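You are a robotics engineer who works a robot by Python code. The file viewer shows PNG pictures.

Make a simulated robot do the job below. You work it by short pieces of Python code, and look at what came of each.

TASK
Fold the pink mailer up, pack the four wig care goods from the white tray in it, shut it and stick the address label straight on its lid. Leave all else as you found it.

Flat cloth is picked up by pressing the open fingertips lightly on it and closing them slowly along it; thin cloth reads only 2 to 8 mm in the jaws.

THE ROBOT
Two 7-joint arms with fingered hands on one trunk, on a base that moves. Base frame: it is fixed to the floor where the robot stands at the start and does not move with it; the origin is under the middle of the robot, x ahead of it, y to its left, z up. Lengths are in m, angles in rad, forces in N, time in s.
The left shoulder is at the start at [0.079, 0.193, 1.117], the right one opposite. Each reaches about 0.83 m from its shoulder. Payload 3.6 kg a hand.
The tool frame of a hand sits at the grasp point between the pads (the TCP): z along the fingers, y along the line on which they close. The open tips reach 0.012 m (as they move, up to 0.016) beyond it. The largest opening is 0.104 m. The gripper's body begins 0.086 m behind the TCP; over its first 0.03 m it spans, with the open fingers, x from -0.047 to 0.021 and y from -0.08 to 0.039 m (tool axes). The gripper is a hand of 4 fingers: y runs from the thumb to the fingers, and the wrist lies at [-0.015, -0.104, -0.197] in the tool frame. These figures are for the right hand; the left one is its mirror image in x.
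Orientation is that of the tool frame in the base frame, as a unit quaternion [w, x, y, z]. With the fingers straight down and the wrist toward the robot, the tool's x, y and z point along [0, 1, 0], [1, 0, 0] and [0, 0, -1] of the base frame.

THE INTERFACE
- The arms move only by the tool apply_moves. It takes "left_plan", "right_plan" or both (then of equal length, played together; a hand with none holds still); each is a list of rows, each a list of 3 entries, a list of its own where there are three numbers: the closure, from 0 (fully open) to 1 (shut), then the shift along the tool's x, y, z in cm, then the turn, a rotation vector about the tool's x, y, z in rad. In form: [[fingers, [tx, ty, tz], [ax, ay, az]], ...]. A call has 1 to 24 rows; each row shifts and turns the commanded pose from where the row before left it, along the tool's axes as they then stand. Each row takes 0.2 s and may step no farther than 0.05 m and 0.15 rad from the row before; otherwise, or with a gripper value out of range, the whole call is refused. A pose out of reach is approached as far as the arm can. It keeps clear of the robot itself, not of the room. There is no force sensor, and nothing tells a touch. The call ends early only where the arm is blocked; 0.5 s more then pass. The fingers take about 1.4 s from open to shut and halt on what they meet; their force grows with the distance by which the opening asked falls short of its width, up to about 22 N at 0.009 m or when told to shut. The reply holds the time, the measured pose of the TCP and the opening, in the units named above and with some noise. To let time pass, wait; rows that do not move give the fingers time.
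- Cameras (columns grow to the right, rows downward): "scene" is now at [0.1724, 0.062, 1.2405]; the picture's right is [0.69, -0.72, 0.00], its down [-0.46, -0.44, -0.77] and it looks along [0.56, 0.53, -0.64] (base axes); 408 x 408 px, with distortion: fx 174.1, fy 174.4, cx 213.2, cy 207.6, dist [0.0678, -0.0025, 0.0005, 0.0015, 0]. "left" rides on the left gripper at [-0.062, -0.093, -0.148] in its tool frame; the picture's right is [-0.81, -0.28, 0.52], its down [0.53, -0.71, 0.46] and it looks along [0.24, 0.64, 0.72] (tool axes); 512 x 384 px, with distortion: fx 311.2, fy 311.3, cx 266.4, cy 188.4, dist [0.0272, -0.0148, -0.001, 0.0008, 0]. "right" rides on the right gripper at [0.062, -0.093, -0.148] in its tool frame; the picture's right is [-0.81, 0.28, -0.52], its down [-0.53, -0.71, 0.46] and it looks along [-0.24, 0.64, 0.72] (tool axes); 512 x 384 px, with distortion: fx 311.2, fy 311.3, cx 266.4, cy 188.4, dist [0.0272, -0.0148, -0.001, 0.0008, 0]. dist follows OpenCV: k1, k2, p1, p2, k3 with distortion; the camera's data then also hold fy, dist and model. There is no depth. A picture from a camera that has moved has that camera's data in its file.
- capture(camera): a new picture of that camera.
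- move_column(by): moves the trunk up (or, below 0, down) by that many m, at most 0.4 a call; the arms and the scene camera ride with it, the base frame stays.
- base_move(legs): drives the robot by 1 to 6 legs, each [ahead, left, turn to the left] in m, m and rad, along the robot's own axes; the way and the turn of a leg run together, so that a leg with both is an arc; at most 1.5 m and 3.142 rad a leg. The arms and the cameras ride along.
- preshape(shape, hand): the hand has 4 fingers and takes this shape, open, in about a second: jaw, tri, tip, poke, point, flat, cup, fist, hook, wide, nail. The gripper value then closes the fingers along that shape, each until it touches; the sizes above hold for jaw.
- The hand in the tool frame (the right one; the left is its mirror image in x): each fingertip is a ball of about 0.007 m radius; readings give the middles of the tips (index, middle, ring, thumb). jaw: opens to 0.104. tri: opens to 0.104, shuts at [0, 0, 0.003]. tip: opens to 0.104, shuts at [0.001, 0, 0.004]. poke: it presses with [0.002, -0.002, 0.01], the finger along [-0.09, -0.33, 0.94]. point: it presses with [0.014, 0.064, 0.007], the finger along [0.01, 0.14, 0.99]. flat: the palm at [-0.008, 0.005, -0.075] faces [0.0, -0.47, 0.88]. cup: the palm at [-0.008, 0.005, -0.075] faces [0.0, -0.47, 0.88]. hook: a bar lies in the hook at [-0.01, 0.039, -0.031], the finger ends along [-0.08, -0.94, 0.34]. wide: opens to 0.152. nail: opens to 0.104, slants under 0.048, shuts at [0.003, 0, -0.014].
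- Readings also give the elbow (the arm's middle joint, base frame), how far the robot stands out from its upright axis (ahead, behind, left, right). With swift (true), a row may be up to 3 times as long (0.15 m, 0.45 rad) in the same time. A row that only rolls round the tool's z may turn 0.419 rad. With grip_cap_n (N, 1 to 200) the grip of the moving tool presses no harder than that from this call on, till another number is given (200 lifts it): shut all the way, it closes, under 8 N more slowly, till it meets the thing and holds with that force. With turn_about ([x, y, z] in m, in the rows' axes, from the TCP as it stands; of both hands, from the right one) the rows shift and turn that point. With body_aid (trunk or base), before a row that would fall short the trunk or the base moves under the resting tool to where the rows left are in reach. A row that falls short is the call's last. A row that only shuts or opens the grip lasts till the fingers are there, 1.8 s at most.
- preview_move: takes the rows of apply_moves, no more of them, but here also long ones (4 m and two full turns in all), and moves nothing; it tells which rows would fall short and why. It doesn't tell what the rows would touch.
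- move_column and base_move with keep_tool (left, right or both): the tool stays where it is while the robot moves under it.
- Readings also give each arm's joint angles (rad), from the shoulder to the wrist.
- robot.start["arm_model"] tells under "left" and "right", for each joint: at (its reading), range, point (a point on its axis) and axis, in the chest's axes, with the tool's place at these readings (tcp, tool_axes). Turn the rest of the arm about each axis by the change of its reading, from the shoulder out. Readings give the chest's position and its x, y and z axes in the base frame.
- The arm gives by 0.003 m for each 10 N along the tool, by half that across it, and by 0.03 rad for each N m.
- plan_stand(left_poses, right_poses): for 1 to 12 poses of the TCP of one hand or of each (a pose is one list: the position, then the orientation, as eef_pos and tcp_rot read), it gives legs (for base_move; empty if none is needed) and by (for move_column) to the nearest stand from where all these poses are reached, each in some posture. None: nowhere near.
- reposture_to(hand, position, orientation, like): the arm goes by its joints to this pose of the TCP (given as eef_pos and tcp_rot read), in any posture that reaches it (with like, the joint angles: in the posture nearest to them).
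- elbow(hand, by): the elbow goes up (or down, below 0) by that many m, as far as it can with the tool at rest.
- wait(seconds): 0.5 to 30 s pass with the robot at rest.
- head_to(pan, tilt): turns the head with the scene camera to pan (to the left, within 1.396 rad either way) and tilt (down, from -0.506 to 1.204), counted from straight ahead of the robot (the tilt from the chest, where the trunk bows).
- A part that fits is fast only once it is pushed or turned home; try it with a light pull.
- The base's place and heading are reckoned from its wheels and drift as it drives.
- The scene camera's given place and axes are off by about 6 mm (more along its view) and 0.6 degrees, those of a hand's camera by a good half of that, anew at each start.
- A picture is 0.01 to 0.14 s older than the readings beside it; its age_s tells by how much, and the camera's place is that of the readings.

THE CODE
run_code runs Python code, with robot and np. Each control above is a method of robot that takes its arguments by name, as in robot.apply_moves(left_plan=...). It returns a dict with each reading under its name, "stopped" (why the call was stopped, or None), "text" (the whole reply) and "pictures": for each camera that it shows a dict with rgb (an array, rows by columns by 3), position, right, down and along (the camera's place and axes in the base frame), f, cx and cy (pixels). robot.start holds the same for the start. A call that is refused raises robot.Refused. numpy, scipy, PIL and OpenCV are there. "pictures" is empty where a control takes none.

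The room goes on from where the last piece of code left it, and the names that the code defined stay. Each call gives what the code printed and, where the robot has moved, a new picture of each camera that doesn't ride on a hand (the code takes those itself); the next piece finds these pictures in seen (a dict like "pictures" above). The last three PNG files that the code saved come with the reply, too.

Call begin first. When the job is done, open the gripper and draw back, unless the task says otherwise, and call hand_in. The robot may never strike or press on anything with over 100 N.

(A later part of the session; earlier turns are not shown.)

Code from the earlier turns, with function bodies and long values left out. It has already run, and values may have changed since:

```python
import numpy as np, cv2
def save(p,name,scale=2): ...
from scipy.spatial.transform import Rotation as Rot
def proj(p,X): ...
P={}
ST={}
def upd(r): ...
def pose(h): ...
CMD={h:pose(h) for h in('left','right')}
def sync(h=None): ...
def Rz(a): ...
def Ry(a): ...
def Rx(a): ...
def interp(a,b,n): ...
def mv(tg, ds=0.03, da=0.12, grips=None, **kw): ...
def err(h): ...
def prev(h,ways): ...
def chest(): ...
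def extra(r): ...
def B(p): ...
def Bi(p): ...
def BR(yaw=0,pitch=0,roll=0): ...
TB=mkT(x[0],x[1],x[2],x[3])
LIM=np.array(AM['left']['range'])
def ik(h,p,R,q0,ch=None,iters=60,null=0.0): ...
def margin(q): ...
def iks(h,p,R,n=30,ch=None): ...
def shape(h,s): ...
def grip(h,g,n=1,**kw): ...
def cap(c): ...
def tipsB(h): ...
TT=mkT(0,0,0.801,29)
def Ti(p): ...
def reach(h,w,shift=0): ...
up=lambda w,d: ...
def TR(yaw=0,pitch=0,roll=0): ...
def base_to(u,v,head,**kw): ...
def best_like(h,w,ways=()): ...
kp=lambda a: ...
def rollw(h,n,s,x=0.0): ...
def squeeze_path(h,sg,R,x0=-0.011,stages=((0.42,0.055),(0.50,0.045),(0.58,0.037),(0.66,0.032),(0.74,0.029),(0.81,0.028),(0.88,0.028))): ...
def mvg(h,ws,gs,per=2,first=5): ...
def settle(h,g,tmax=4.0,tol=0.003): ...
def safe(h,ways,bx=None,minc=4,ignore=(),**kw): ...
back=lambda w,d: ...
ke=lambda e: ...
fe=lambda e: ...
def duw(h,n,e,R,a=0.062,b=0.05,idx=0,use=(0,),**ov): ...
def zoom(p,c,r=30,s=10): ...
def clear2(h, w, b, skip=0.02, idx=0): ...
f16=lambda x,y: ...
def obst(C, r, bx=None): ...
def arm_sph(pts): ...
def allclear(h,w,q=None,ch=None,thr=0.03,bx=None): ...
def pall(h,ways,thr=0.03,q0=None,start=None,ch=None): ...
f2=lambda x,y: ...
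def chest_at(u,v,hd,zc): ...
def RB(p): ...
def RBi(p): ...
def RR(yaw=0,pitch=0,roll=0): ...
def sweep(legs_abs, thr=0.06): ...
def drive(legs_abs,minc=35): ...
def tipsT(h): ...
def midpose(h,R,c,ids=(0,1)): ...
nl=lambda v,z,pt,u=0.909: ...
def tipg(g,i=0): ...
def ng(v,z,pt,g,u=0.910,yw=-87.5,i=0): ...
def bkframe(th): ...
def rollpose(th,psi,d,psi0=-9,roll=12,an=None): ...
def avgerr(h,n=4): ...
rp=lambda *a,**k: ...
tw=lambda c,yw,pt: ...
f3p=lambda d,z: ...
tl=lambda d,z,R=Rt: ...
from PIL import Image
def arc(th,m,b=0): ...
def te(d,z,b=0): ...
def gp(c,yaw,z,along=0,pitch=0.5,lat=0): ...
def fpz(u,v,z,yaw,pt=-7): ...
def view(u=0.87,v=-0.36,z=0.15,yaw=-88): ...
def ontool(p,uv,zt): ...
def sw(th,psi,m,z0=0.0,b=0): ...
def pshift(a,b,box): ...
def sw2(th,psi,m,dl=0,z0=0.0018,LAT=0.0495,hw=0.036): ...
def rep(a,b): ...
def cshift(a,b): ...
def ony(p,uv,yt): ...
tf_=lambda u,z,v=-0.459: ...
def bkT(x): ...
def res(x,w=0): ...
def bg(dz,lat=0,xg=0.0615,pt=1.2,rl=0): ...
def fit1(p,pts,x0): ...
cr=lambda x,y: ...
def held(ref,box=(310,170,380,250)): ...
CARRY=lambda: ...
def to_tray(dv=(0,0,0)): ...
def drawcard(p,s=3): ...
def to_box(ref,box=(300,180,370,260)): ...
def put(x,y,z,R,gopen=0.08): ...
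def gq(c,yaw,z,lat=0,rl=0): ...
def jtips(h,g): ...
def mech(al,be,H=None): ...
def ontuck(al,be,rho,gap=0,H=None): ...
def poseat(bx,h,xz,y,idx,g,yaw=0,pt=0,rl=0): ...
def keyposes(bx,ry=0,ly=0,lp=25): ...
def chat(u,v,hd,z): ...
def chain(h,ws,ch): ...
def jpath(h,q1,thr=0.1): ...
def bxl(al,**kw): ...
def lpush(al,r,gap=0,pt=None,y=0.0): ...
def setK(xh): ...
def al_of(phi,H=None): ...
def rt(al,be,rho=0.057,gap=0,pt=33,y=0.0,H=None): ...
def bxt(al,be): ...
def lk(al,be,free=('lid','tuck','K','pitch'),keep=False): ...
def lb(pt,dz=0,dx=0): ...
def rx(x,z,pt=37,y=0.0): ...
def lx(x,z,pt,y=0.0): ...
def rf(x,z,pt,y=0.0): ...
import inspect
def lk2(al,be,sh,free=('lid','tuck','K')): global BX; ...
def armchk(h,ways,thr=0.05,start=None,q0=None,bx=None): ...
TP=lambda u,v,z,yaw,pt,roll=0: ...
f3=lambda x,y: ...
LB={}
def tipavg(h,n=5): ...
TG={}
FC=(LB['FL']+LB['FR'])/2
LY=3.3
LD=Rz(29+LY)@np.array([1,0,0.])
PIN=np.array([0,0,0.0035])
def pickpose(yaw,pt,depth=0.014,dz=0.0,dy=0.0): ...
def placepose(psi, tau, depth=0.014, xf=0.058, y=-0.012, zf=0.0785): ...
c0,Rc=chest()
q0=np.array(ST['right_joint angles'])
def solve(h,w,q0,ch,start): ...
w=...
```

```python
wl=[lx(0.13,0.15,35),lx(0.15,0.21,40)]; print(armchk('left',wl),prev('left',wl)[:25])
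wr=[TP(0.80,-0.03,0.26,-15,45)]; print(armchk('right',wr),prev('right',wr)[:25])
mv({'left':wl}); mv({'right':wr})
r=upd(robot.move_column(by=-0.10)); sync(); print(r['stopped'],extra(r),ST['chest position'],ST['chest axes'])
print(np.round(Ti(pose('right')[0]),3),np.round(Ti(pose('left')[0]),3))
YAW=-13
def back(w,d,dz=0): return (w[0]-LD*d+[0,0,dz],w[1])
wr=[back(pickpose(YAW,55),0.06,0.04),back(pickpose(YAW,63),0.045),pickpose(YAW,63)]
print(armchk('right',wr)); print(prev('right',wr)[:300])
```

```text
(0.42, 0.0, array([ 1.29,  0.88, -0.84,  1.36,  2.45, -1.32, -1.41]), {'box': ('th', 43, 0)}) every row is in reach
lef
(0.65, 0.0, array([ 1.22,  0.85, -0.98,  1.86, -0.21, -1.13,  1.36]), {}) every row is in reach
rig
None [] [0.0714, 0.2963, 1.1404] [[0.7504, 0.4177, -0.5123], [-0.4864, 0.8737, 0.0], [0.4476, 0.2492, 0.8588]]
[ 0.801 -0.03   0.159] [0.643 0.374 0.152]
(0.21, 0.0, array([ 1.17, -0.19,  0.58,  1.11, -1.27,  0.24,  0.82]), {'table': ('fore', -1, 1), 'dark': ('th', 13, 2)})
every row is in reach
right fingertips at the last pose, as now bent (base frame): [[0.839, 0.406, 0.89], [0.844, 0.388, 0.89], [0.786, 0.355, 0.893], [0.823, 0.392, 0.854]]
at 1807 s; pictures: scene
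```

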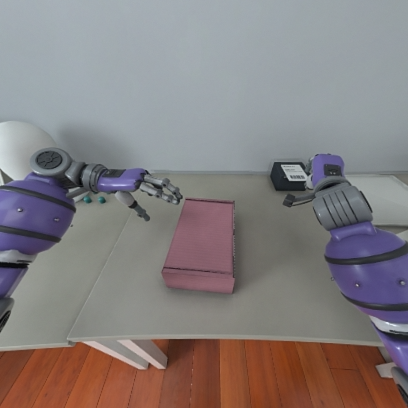

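```python
print(ST['right_joint angles'],np.round(Ti(ST['right_elbow']),3), np.round(c0,3),np.round(Rc,2))
print(allclear('right',pose('right'),np.array(ST['right_joint angles']),thr=0.12))
for q,m,pts in iks('right',*wr[-1],20): print(np.round(q,2),round(m,2),np.round(Ti(pts[3]),3),allclear('right',wr[-1],q,thr=0.06))
```

```text
[0.944, 0.438, -0.272, 1.96, -0.281, -1.031, 0.71] [ 0.362 -0.093  0.081] [0.049 0.285 1.243] [[ 0.81 -0.49  0.32]
 [ 0.45  0.87  0.18]
 [-0.37  0.    0.93]]
{'table': ('upper', 47)}
[ 1.23  0.5  -0.77  1.11  1.9   0.64 -1.12] 0.9 [ 0.421 -0.099  0.126] {'table': ('cam', 25), 'dark': ('th', 13)}
[ 1.14  0.39 -0.51  1.11 -1.41 -0.5   1.96] 0.79 [ 0.412 -0.074  0.104] {'table': ('fore', 22), 'dark': ('th', 13)}
[ 1.07  0.07  0.09  1.11  0.88  0.15 -0.89] 0.47 [0.408 0.009 0.078] {'table': ('fore', 10), 'dark': ('th', 13)}
[ 1.1  -0.06  0.32  1.11 -0.45  0.12  0.23] 0.34 [0.414 0.043 0.081] {'table': ('fore', 12), 'dark': ('th', 13)}
[ 1.15 -0.18  0.54  1.11  1.93 -0.22 -2.35] 0.22 [0.423 0.073 0.092] {'table': ('fore', 16), 'dark': ('th', 13)}
at 1807 s; pictures: none, as the robot has not moved
```

```python
r=upd(robot.elbow(hand='right',by=0.09)); print(r['stopped'],extra(r),ST['right_joint angles'],np.round(Ti(ST['right_elbow']),3),err('right'))
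print(armchk('right',wr,thr=0.07))
c=armchk('right',wr[:1],thr=0.04)
if not c[3]:
    mv({'right':wr[:1]},ds=0.02,da=0.08); print(ST['right_joint angles'],np.round(Ti(ST['right_elbow']),3)); print(armchk('right',wr[1:],thr=0.07))
upd(robot.wait(seconds=0.5)); L4=cap('right'); save(L4,'a.png',2)
```

```text
None [] [1.223, 0.827, -0.787, 1.96, -0.236, -1.159, 1.239] [ 0.384 -0.183  0.166] (array([ 0. ,  0.1, -0.5]), array([ 0. , -0. , -0.1]))
(0.63, 0.0, array([ 1.23,  0.5 , -0.76,  1.11, -1.25, -0.64,  2.02]), {'card': ('fore', 56, 1), 'table': ('fore', 25, 1), 'dark': ('th', 13, 2)})
[1.161, 0.74, -0.775, 1.606, -0.637, -0.803, 1.525] [ 0.382 -0.164  0.145]
(0.9, 0.0, array([ 1.23,  0.5 , -0.77,  1.11, -1.25, -0.64,  2.03]), {'card': ('fore', 56, 0), 'table': ('cam', 25, 0), 'dark': ('th', 13, 1)})
at 1810 s; pictures: scene, a.png
```

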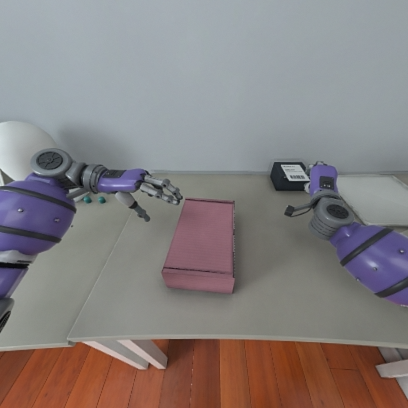

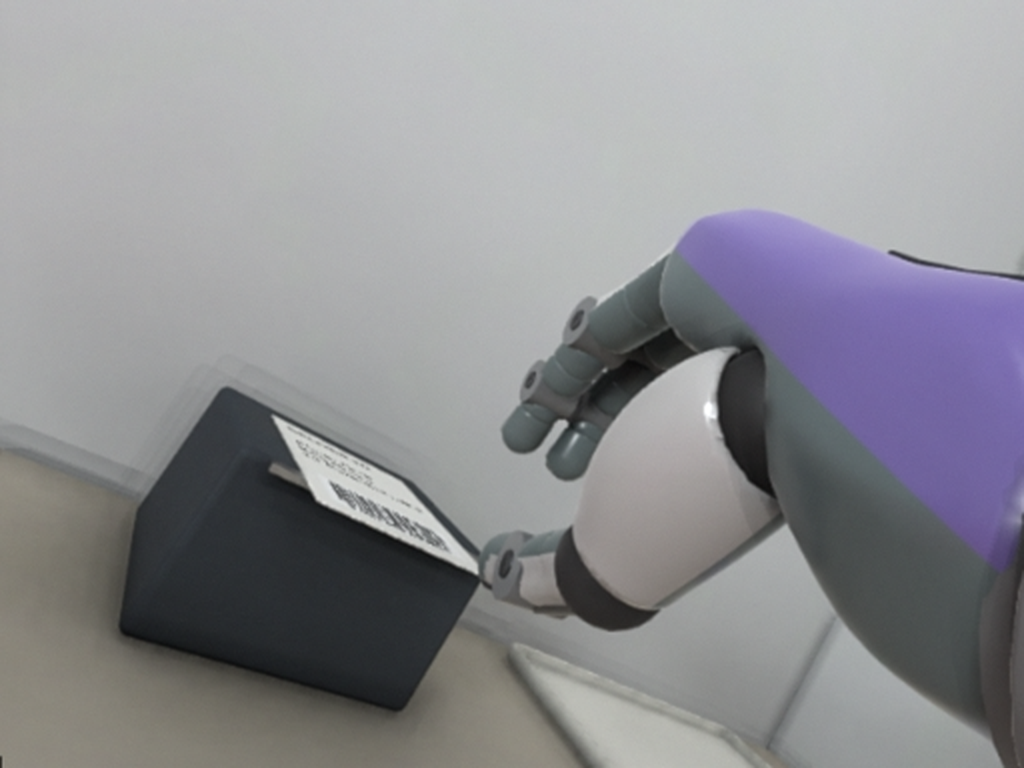

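```python
mv({'right':wr[1:2]},ds=0.01,da=0.05); upd(robot.wait(seconds=0.5)); L5=cap('right')
print(ST['right_joint angles'],np.round(Ti(ST['right_elbow']),3),err('right'))
def showlab(p,C,box,s=5,tips=None):
    x0,y0,x1,y1=box; im=np.array(Image.fromarray(p['rgb']).crop(box).resize(((x1-x0)*s,(y1-y0)*s),Image.BICUBIC))
    for X in C:
        u,v=proj(p,X)[0]; cv2.circle(im,(int((u-x0+0.5)*s),int((v-y0+0.5)*s)),3,(255,0,0),-1)
    if tips:
        pp,R=pose(tips)
        for t in ST[tips+'_fingertips']:
            u,v=proj(p,pp+R@np.array(t))[0]; cv2.circle(im,(int((u-x0+0.5)*s),int((v-y0+0.5)*s)),3,(0,255,0),-1)
    return im
C4=[LB[k] for k in ('FL','FR','BR','BL')]
Image.fromarray(showlab(L4,C4,(100,180,310,320),6)).save('a.png')
Image.fromarray(showlab(L5,C4,(100,170,330,320),6,'right')).save('b.png')
```

```text
[1.098, 0.607, -0.75, 1.36, -1.147, -0.719, 1.918] [ 0.388 -0.129  0.116] (array([-1.2,  1.2, -0.6]), array([ 0. , -0.1,  0.1]))
at 1812 s; pictures: scene, a.png, b.png
```

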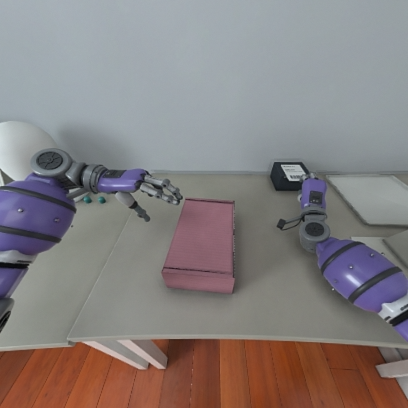

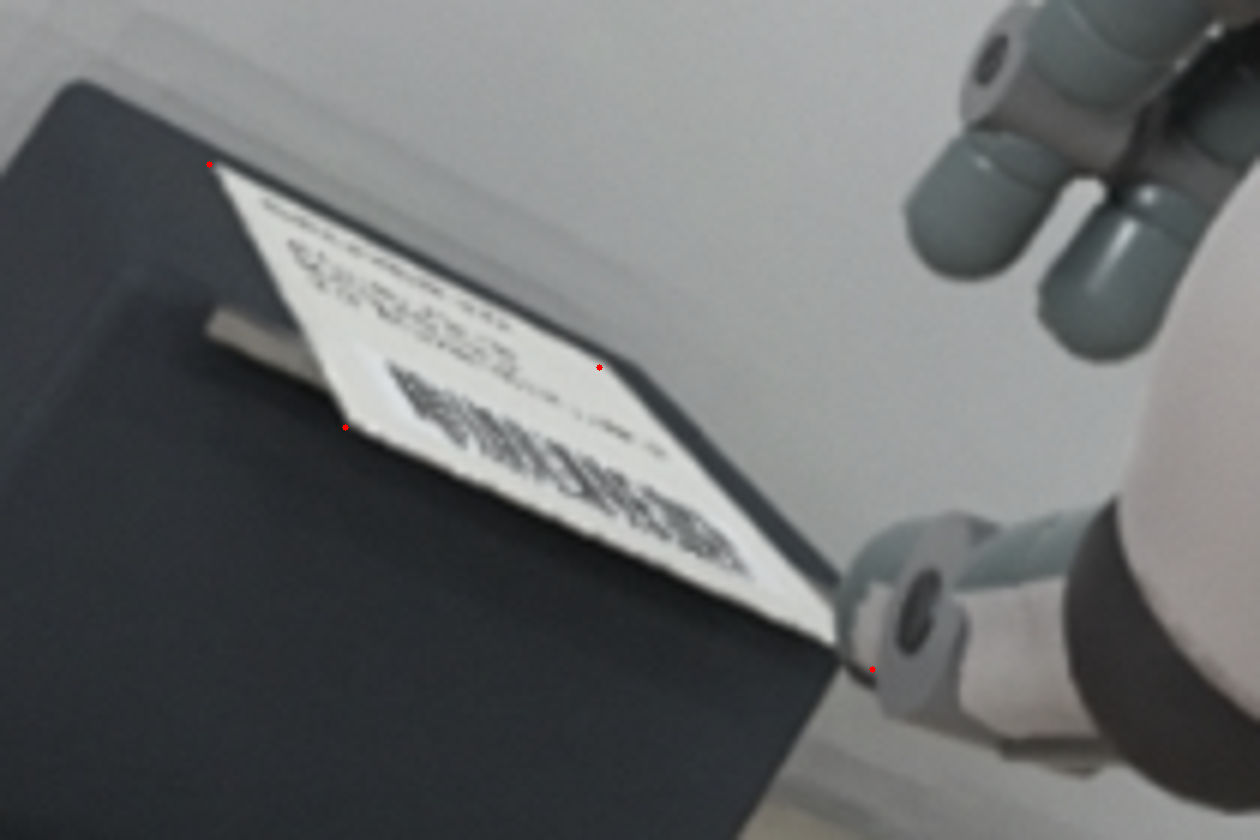

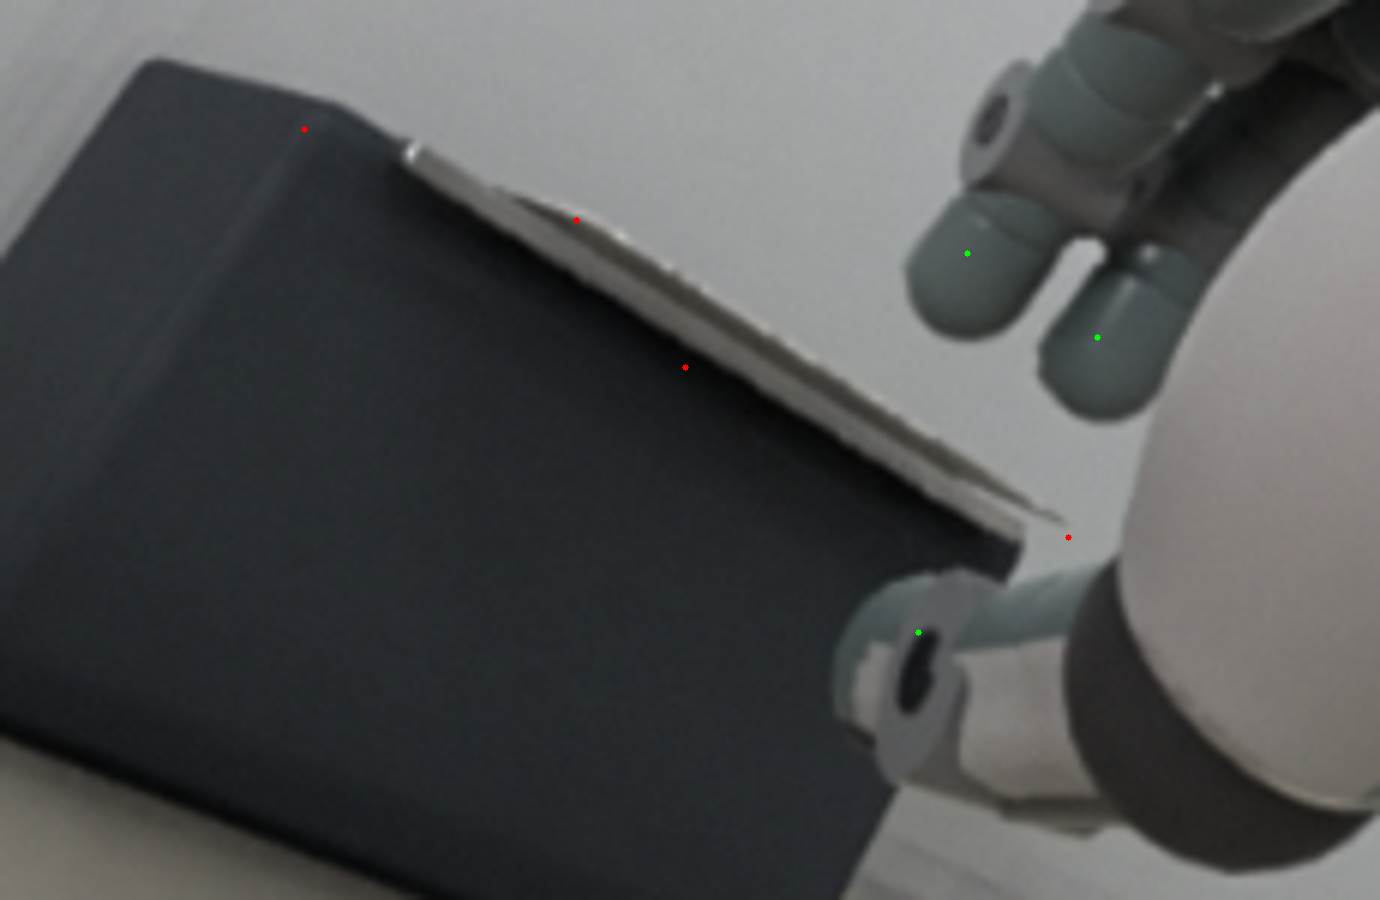

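```python
PK=pickpose(YAW,63,depth=0.015,dz=0.001)
mv({'right':[PK]},ds=0.006,da=0.05); grip('right',0.85); upd(robot.wait(seconds=0.5)); L6=cap('right')
print(ST['right_joint angles'],np.round(Ti(ST['right_elbow']),3),err('right')); print(tipsT('right'))
Image.fromarray(showlab(L6,C4,(100,170,330,320),6,'right')).save('b.png')
```

```text
[1.234, 0.496, -0.771, 1.098, -1.26, -0.641, 2.04] [ 0.42  -0.097  0.127] (array([ 0.2,  0. , -1.8]), array([ 0. , -0.1,  0.1]))
[[ 0.9289 -0.0526  0.0852]
 [ 0.9253 -0.07    0.0853]
 [ 0.8605 -0.0706  0.0929]
 [ 0.9136 -0.058   0.059 ]]
at 1816 s; pictures: scene, b.png
```

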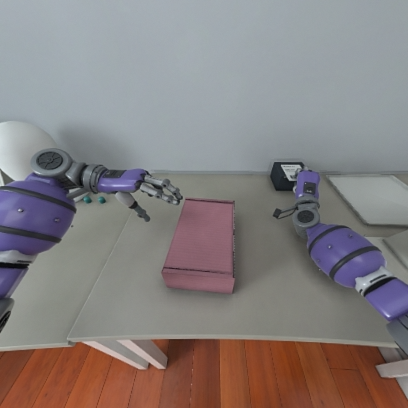

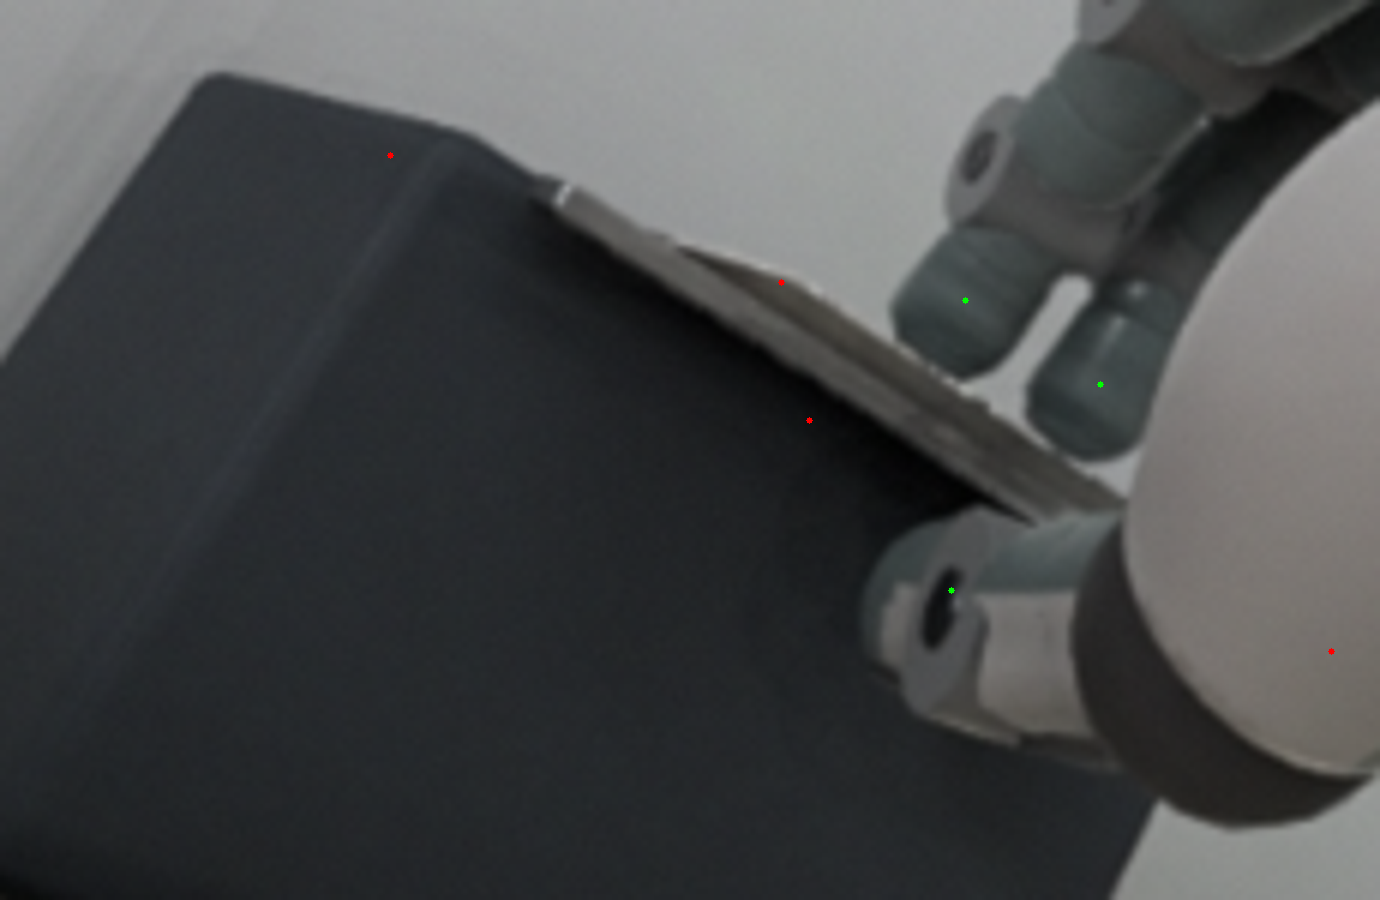

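```python
PK=pickpose(YAW,63,depth=0.015,dz=0.0025)
mv({'right':[PK]}); grip('right',0.92); grip('right',1.0,n=2,grip_cap_n=10); upd(robot.wait(seconds=0.5)); L7=cap('right')
print(err('right')); print(tipsT('right')); print(ST['right_fingertips'])
Image.fromarray(showlab(L7,C4,(100,170,330,320),6,'right')).save('b.png')
s=cap('scene'); Image.fromarray(showlab(s,C4,(260,140,330,210),10)).save('a.png')
```

```text
(array([ 1.5,  2.3, -0.9]), array([ 0.3, -0.5,  0. ]))
[[ 0.9282 -0.0502  0.0794]
 [ 0.9242 -0.0679  0.0806]
 [ 0.8547 -0.0681  0.1009]
 [ 0.9179 -0.0572  0.0691]]
[[0.009, 0.0058, 0.0046], [-0.0091, 0.007, 0.0041], [-0.0249, -0.005, -0.0655], [-0.0001, -0.0071, 0.0016]]
at 1819 s; pictures: scene, b.png, a.png
```

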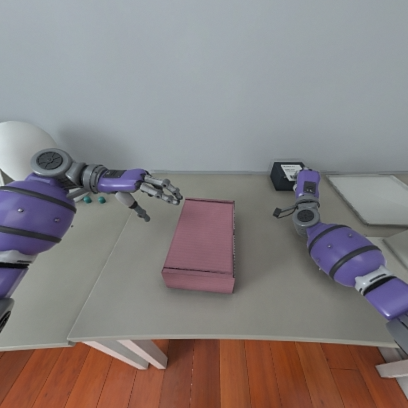

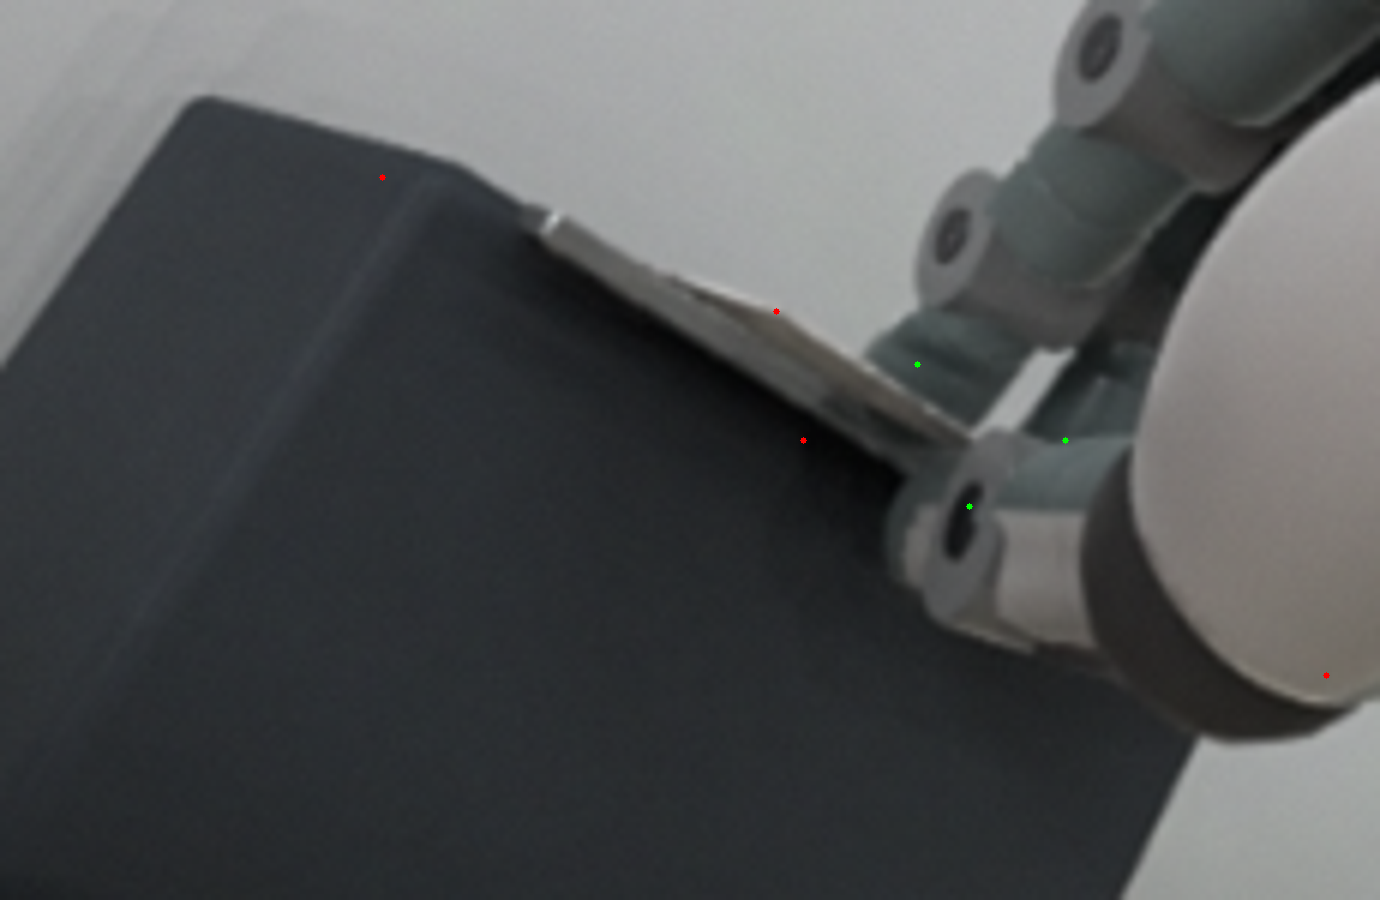

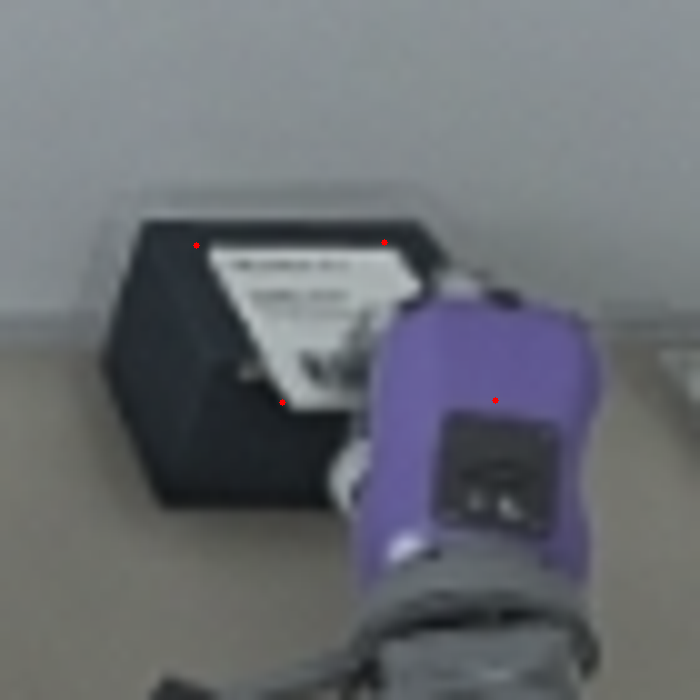

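```python
mv({'right':[pickpose(YAW,63,depth=0.014,dz=0.0145)]},ds=0.003); upd(robot.wait(seconds=0.5)); L8=cap('right')
print(err('right')); print(tipsT('right')); print(ST['right_fingertips'])
DD=[LB[k] for k in ('dBL','dBR','dFLb','dFRb')]
Image.fromarray(showlab(L8,C4+DD,(90,160,340,384),5,'right')).save('b.png')
s=cap('scene'); Image.fromarray(showlab(s,C4,(260,140,330,210),10)).save('a.png')
```

```text
(array([ 1.9,  0.3, -1.7]), array([ 0.1, -0.2,  0.1]))
[[ 0.9257 -0.0525  0.0902]
 [ 0.921  -0.0701  0.0917]
 [ 0.8533 -0.0702  0.1124]
 [ 0.9173 -0.0595  0.0809]]
[[0.0086, 0.0052, 0.004], [-0.0096, 0.0062, 0.0028], [-0.0249, -0.005, -0.0655], [-0.0001, -0.0061, 0.0023]]
at 1821 s; pictures: scene, b.png, a.png
```

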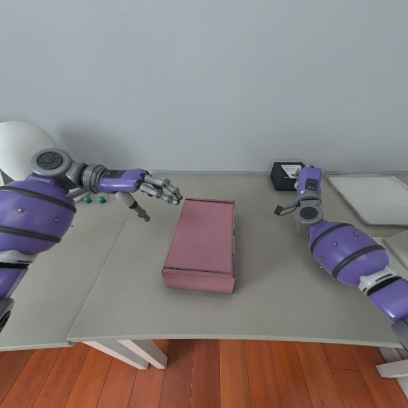

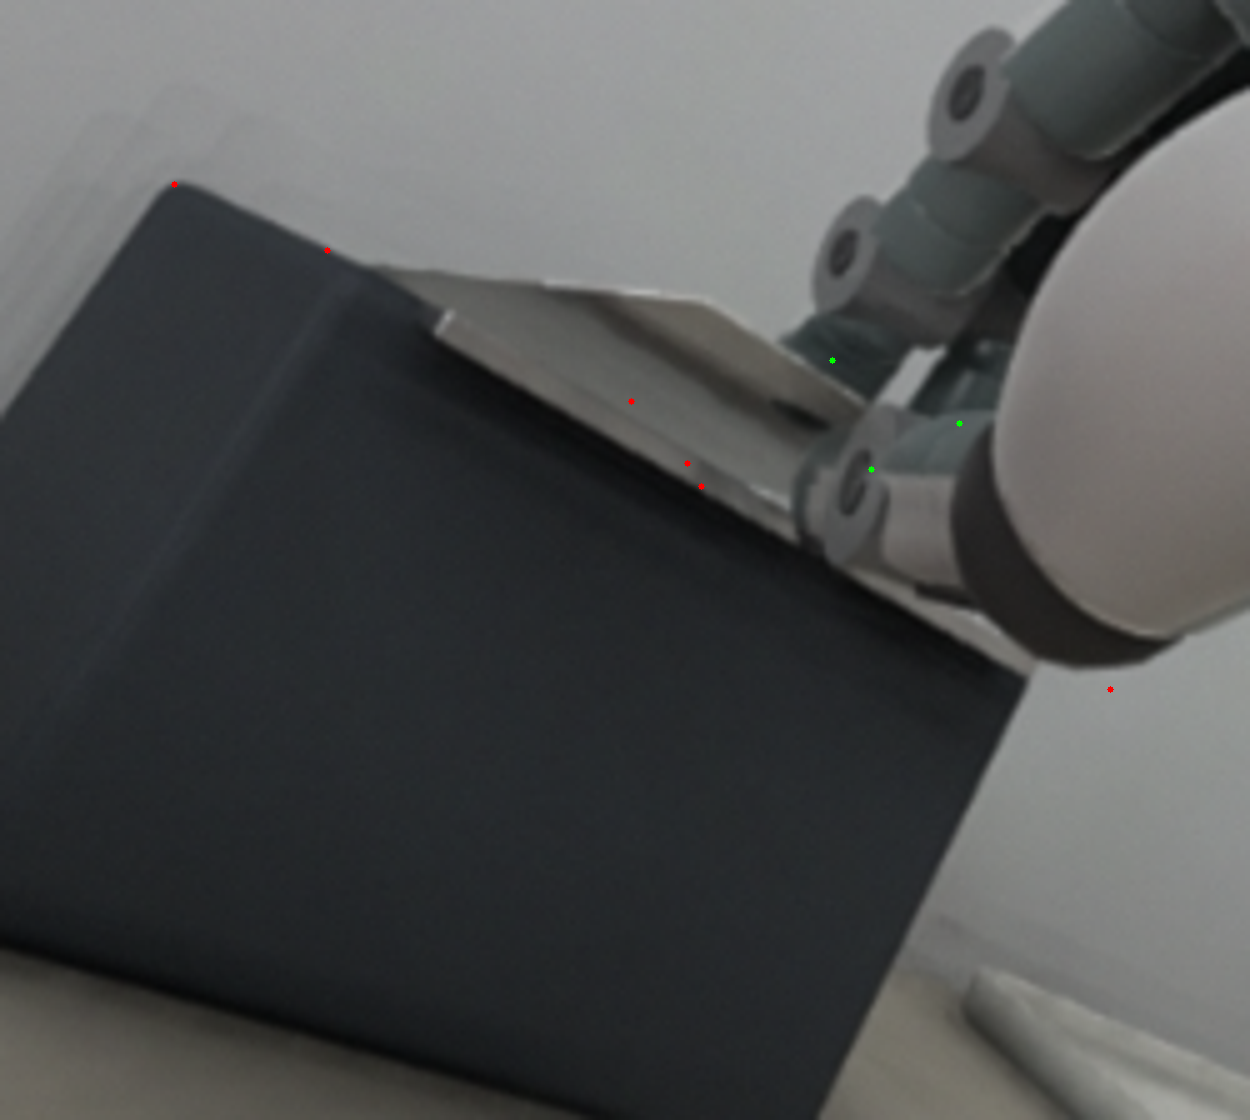

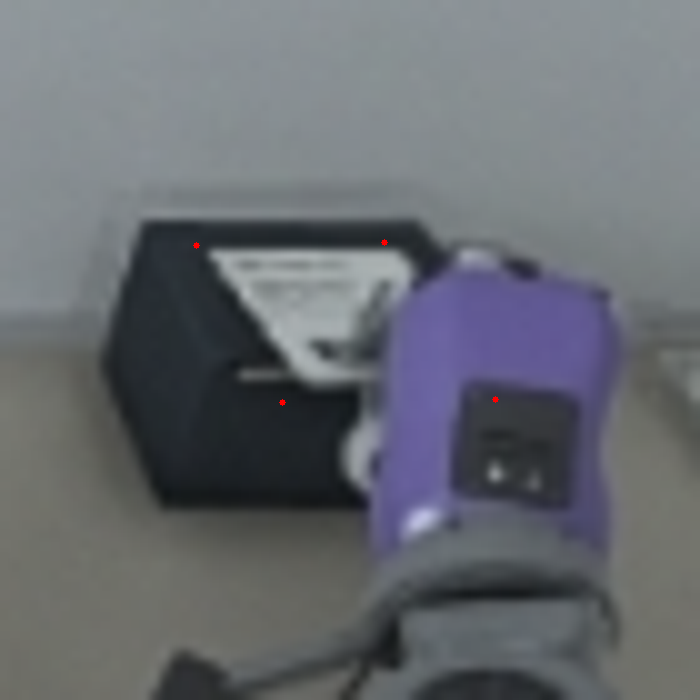

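```python
w=[pickpose(YAW,66,depth=0.016,dz=0.035),pickpose(YAW,72,depth=0.014,dz=0.065)]
print(armchk('right',w,thr=0.04))
mv({'right':w},ds=0.005,da=0.03); upd(robot.wait(seconds=0.5)); L9=cap('right')
print(err('right')); print(ST['right_fingertips'],ST['right_joint angles'])
Image.fromarray(showlab(L9,DD,(60,130,340,384),4,'right')).save('b.png')
s=cap('scene'); Image.fromarray(showlab(s,C4,(260,130,340,210),10)).save('a.png')
```

```text
(0.92, 0.0, array([ 1.25,  0.53, -0.76,  1.19, -1.35, -0.7 ,  2.08]), {'dark': ('th', 38, 0)})
(array([-0.1,  1.5, -1.1]), array([ 0.1,  0.2, -0.1]))
[[0.0086, 0.0052, 0.004], [-0.0096, 0.0062, 0.0028], [-0.0249, -0.005, -0.0655], [-0.0001, -0.0053, 0.0023]] [1.257, 0.532, -0.768, 1.185, -1.34, -0.703, 2.079]
at 1824 s; pictures: scene, b.png, a.png
```

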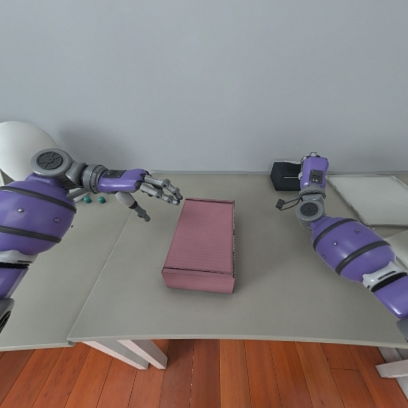

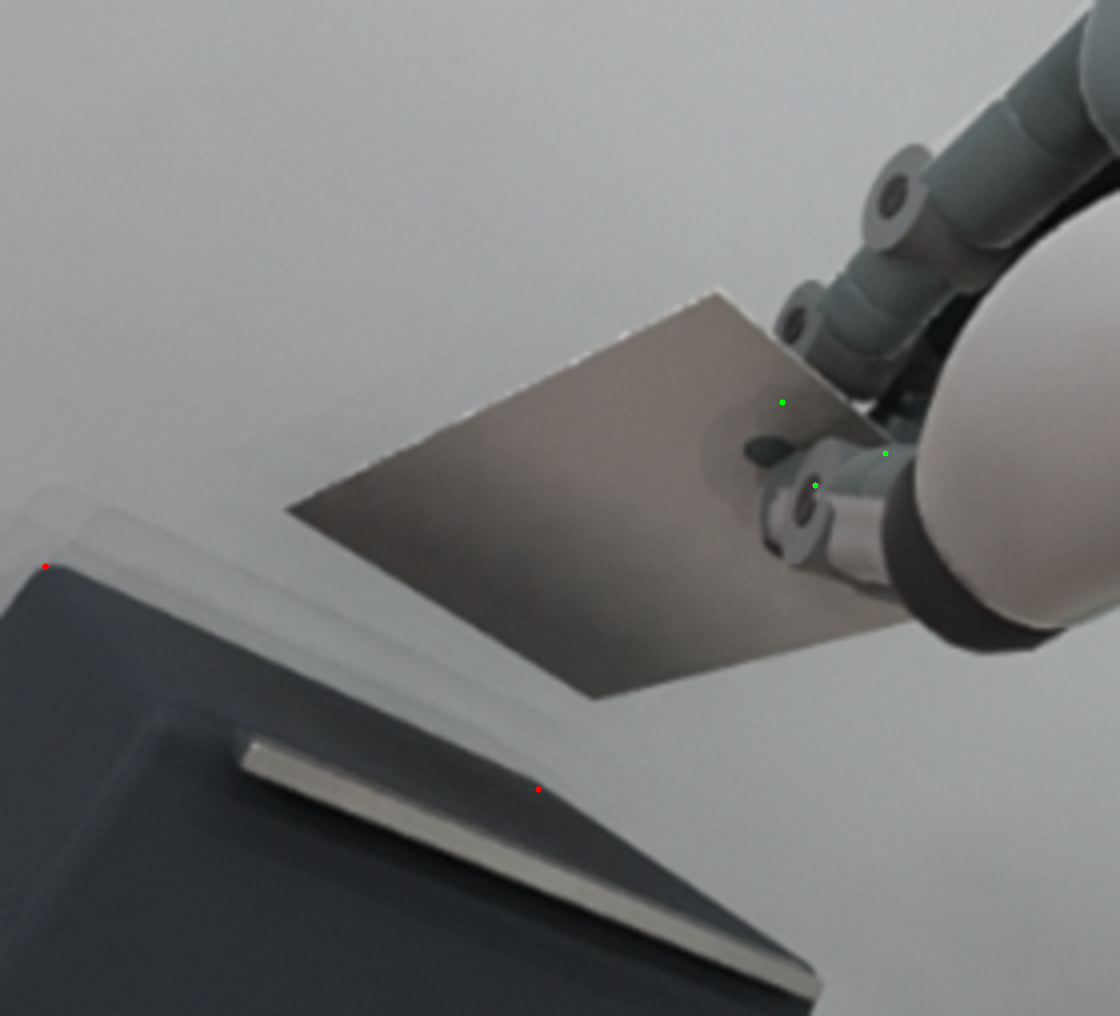

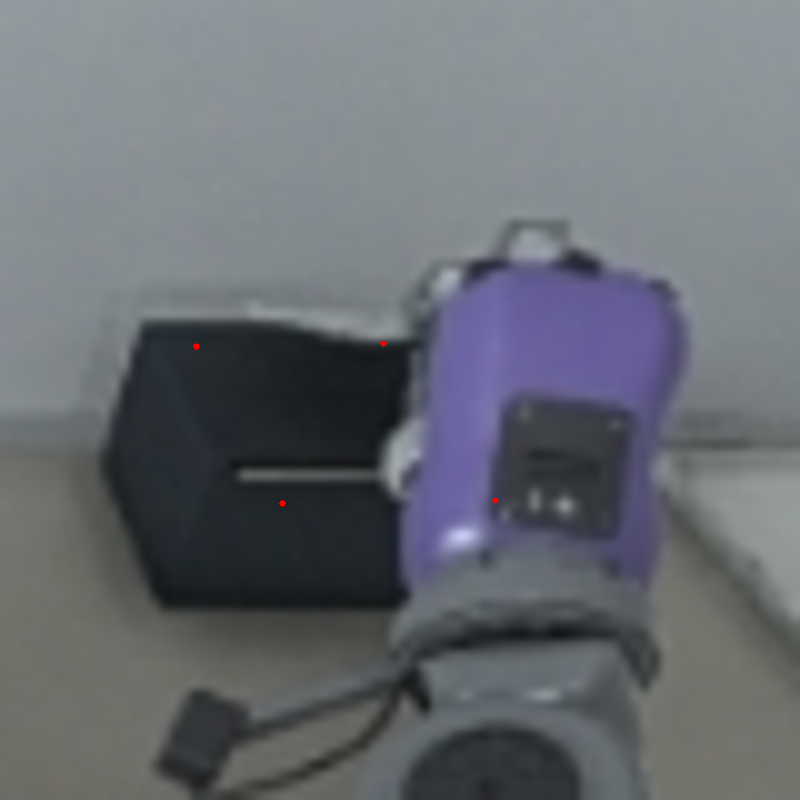

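```python
from scipy.optimize import least_squares
LW,LLEN=0.0776,0.116
LC=np.array([[0,LW/2,0],[0,-LW/2,0],[LLEN,-LW/2,0],[LLEN,LW/2,0]])  # FL FR BR BL in label frame (x toward the text's top)
def labT(x): 
    T=np.eye(4); T[:3,:3]=np.array([[0,1,0],[0,0,1],[1,0,0.]])@Rot.from_rotvec(x[3:]).as_matrix(); T[:3,3]=x[:3]; return T
def labW(x,w):
    T=labT(x); return (LC@T[:3,:3].T+T[:3,3])@w[1].T+w[0]
def dline(a,b_,q): d=(b_-a)/np.linalg.norm(b_-a); return d[0]*(q-a)[1]-d[1]*(q-a)[0]
W9=pose('right')
cv=lambda x,y,x0=60,y0=130,s=4:np.array([(x+0.5)/s-0.5+x0,(y+0.5)/s-0.5+y0])
def res(x):
    U=np.array([proj(L9,X)[0] for X in labW(x,W9)]); T=labT(x)
    return np.r_[U[0]-cv(717,290),U[3]-cv(286,509),U[2]-cv(595,700),dline(U[2],U[1],cv(905,622)),dline(U[0],U[1],cv(885,440)),1000*(np.array([0,0,0.003])-T[:3,3])@T[:3,2]]
o=least_squares(res,[-0.004,0,-0.011,0,0,0.28]); XL=o.x; print(np.round(XL[:3],4),np.round(np.degrees(XL[3:]),1),np.round(o.fun,2))
T=labT(XL); print('pinch in label',np.round(T[:3,:3].T@(np.array([0,0,0.003])-T[:3,3]),4)); print(np.round([Ti(X) for X in labW(XL,W9)],4))
```

```text
[-0.0072  0.0013 -0.007 ] [-1.7  5.7 15.1] [-0.18  0.27  0.04 -0.16 -0.09  0.16  0.01  0.35 -0.02]
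pinch in label [ 0.0116  0.0044 -0.    ]
[[ 0.908  -0.0243  0.144 ]
 [ 0.9101 -0.1017  0.1387]
 [ 1.0165 -0.0957  0.0929]
 [ 1.0144 -0.0183  0.0982]]
at 1824 s; pictures: none, as the robot has not moved
```

```python
def labpose(tau,xf=0.058,y=-0.012,zf=0.079,yaw=0.0,roll=0.0):
    RL=TB[:3,:3]@Rz(yaw)@Ry(tau)@Rx(roll); far=B([xf,y,zf]); o=far-RL@np.array([LLEN,0,0])
    T=labT(XL); R=RL@T[:3,:3].T; return (o-R@T[:3,3],R)
print(np.round([Bi(X) for X in labW(XL,labpose(22))],4))
q0=np.array(ST['right_joint angles'])
for tau in (18,22,26,30):
    w=labpose(tau); ch=(c0,Rc)
    print(tau,allclear('right',w,thr=0.05),np.round(Bi(w[0]),3))
    for q,m,pts in iks('right',*w,12,ch)[:3]: print('    ',np.round(q,2),round(m,2),np.round(Ti(pts[3]),3),allclear('right',w,q,ch,thr=0.05))
print('low trunk')
w=labpose(24)
for q,m,pts in iks('right',*w,16)[:5]: print('    ',np.round(q,2),round(m,2),np.round(Ti(pts[3]),3),allclear('right',w,q,thr=0.05))
```

```text
[[-0.0496  0.0268  0.1225]
 [-0.0496 -0.0508  0.1225]
 [ 0.058  -0.0508  0.079 ]
 [ 0.058   0.0268  0.079 ]]
18 {'table': ('wr', 12), 'box': ('th', 1)} [-0.044 -0.007  0.112]
     [ 0.78  0.31 -0.56  1.   -0.47  1.25  0.98] 0.71 [ 0.343 -0.046  0.169] {'table': ('fore', 9), 'box': ('th', 1)}
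     [ 0.71  0.06 -0.03  1.    2.13 -1.44 -1.95] 0.46 [0.329 0.016 0.151] {'table': ('fore', 9), 'box': ('th', 1)}
22 {'table': ('cam', 33), 'box': ('th', 10)} [-0.042 -0.007  0.119]
     [ 1.13  0.57 -1.41  1.11  0.35  1.11  0.57] 0.89 [ 0.395 -0.11   0.237] {'table': ('fore', 31), 'box': ('th', 10)}
     [ 0.74  0.29 -0.44  1.11 -0.65  1.19  1.1 ] 0.69 [ 0.332 -0.045  0.163] {'table': ('fore', 31), 'box': ('th', 10)}
     [ 0.68  0.08 -0.06  1.12  2.08 -1.37 -1.88] 0.48 [0.322 0.009 0.148] {'table': ('fore', 31), 'box': ('th', 10)}
26 {'box': ('th', 19)} [-0.039 -0.007  0.126]
     [ 1.    0.57 -1.11  1.22  0.01  0.98  0.76] 0.98 [ 0.372 -0.114  0.22 ] {'box': ('th', 19)}
     [ 0.81  0.44 -0.69  1.22 -0.44  1.03  1.03] 0.84 [ 0.342 -0.083  0.183] {'box': ('th', 19)}
     [ 0.67  0.11 -0.1   1.22  2.04 -1.3  -1.81] 0.51 [0.317 0.001 0.147] {'box': ('th', 19)}
30 {'box': ('th', 29)} [-0.035 -0.007  0.132]
     [ 1.22  0.66 -1.46  1.31  0.33  0.9   0.58] 1.06 [ 0.399 -0.135  0.262] {'box': ('th', 29)}
     [ 0.7   0.3  -0.38  1.31 -0.89  1.08  1.3 ] 0.7 [ 0.323 -0.05   0.16 ] {'box': ('th', 29)}
     [ 0.66  0.14 -0.14  1.31  1.99 -1.23 -1.74] 0.55 [ 0.315 -0.008  0.147] {'box': ('th', 29)}
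low trunk
     [ 1.01  0.66 -0.77  1.65 -0.27  0.74  1.1 ] 0.86 [ 0.359 -0.144  0.109] {'table': ('fore', 33), 'box': ('th', 15)}
     [ 1.49  0.83 -1.5   1.65  0.53  0.8   0.5 ] 0.86 [ 0.414 -0.178  0.197] {'table': ('cam', 42), 'box': ('th', 15)}
     [ 0.79  0.34 -0.29  1.65 -0.92  0.97  1.54] 0.74 [ 0.325 -0.064  0.05 ] {'table': ('fore', 6), 'box': ('th', 15)}
     [ 0.75  0.16 -0.09  1.65  2.   -1.14 -1.48] 0.56 [ 0.318 -0.014  0.035] {'table': ('fore', -2), 'box': ('th', 15)}
     [ 1.58  0.83 -1.63  1.65 -2.5  -0.83 -2.72] 0.28 [ 0.423 -0.178  0.212] {'table': ('cam', 42), 'box': ('th', 15)}
at 1824 s; pictures: none, as the robot has not moved
```

```python
w=[back(pickpose(YAW,68,depth=0.014,dz=0.085),0.04)]
print(armchk('right',w,thr=0.04)); mv({'right':w},ds=0.012,da=0.05)
r=upd(robot.move_column(by=0.10)); sync(); print(r['stopped'],extra(r),ST['chest position'],ST['right_joint angles'],np.round(Ti(ST['right_elbow']),3),np.round(Ti(pose('right')[0]),3))
wr=[TP(0.84,0.05,0.25,15,66),TP(0.76,0.15,0.23,45,66),up(labpose(23),0.06)]
print(armchk('right',wr,thr=0.08)); print(prev('right',wr)[:40]); print([reach('right',w) for w in wr])
print(np.round(tipsB('left'),3),np.round(Ti(ST['left_elbow']),3)); print(ST['right_fingertips'])
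```

```text
(0.99, 0.0, array([ 1.15,  0.65, -0.68,  1.51, -1.02, -0.72,  1.74]), {})
None [] [0.049, 0.2838, 1.2428] [0.876, 0.185, -0.052, 1.36, -1.311, -0.237, 1.442] [ 0.374 -0.021  0.183] [ 0.876 -0.061  0.257]
(0.64, 0.0, array([ 0.73,  0.39, -0.46,  1.39, -0.66,  1.01,  1.26]), {'box': ('th', 72, 2)})
every row is in reach
right fingertips a
[0.477, 0.472, 0.499]
[[ 0.059  0.009  0.28 ]
 [ 0.058 -0.008  0.282]
 [ 0.147 -0.026  0.285]
 [ 0.149  0.     0.207]] [0.392 0.56  0.237]
[[0.0084, 0.0039, 0.0038], [-0.0082, 0.0059, 0.0026], [-0.0254, -0.004, -0.0657], [-0.0001, -0.0053, 0.0023]]
at 1827 s; pictures: scene
```

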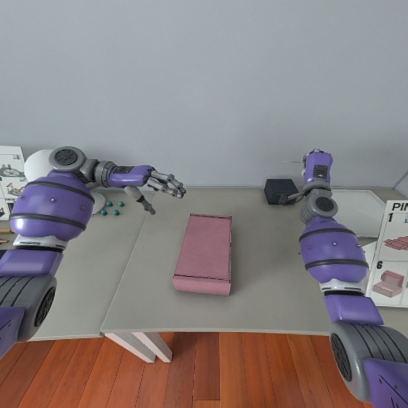

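```python
mv({'right':wr},ds=0.02,da=0.07); upd(robot.wait(seconds=0.5))
print(ST['right_joint angles'],np.round(Ti(ST['right_elbow']),3),err('right'),ST['right_fingertips'])
for c in('scene','left','right'): P[c[0]]=cap(c)
CW=labW(XL,pose('right'))
Image.fromarray(showlab(P['r'],CW,(0,100,400,384),4,'right')).save('a.png')
Image.fromarray(showlab(P['l'],CW,(0,0,512,384),3)).save('b.png')
Image.fromarray(showlab(P['s'],CW,(160,180,300,305),8)).save('c.png')
```

```text
[0.731, 0.384, -0.456, 1.388, -0.665, 1.012, 1.272] [ 0.325 -0.071  0.169] (array([-0.3, -0.6,  1.2]), array([-0.1, -0.1,  0.3])) [[0.0086, 0.0045, 0.0044], [-0.0102, 0.0052, 0.003], [-0.0254, -0.004, -0.0657], [-0.0001, -0.0053, 0.0023]]
at 1833 s; pictures: scene, a.png, b.png, c.png
```

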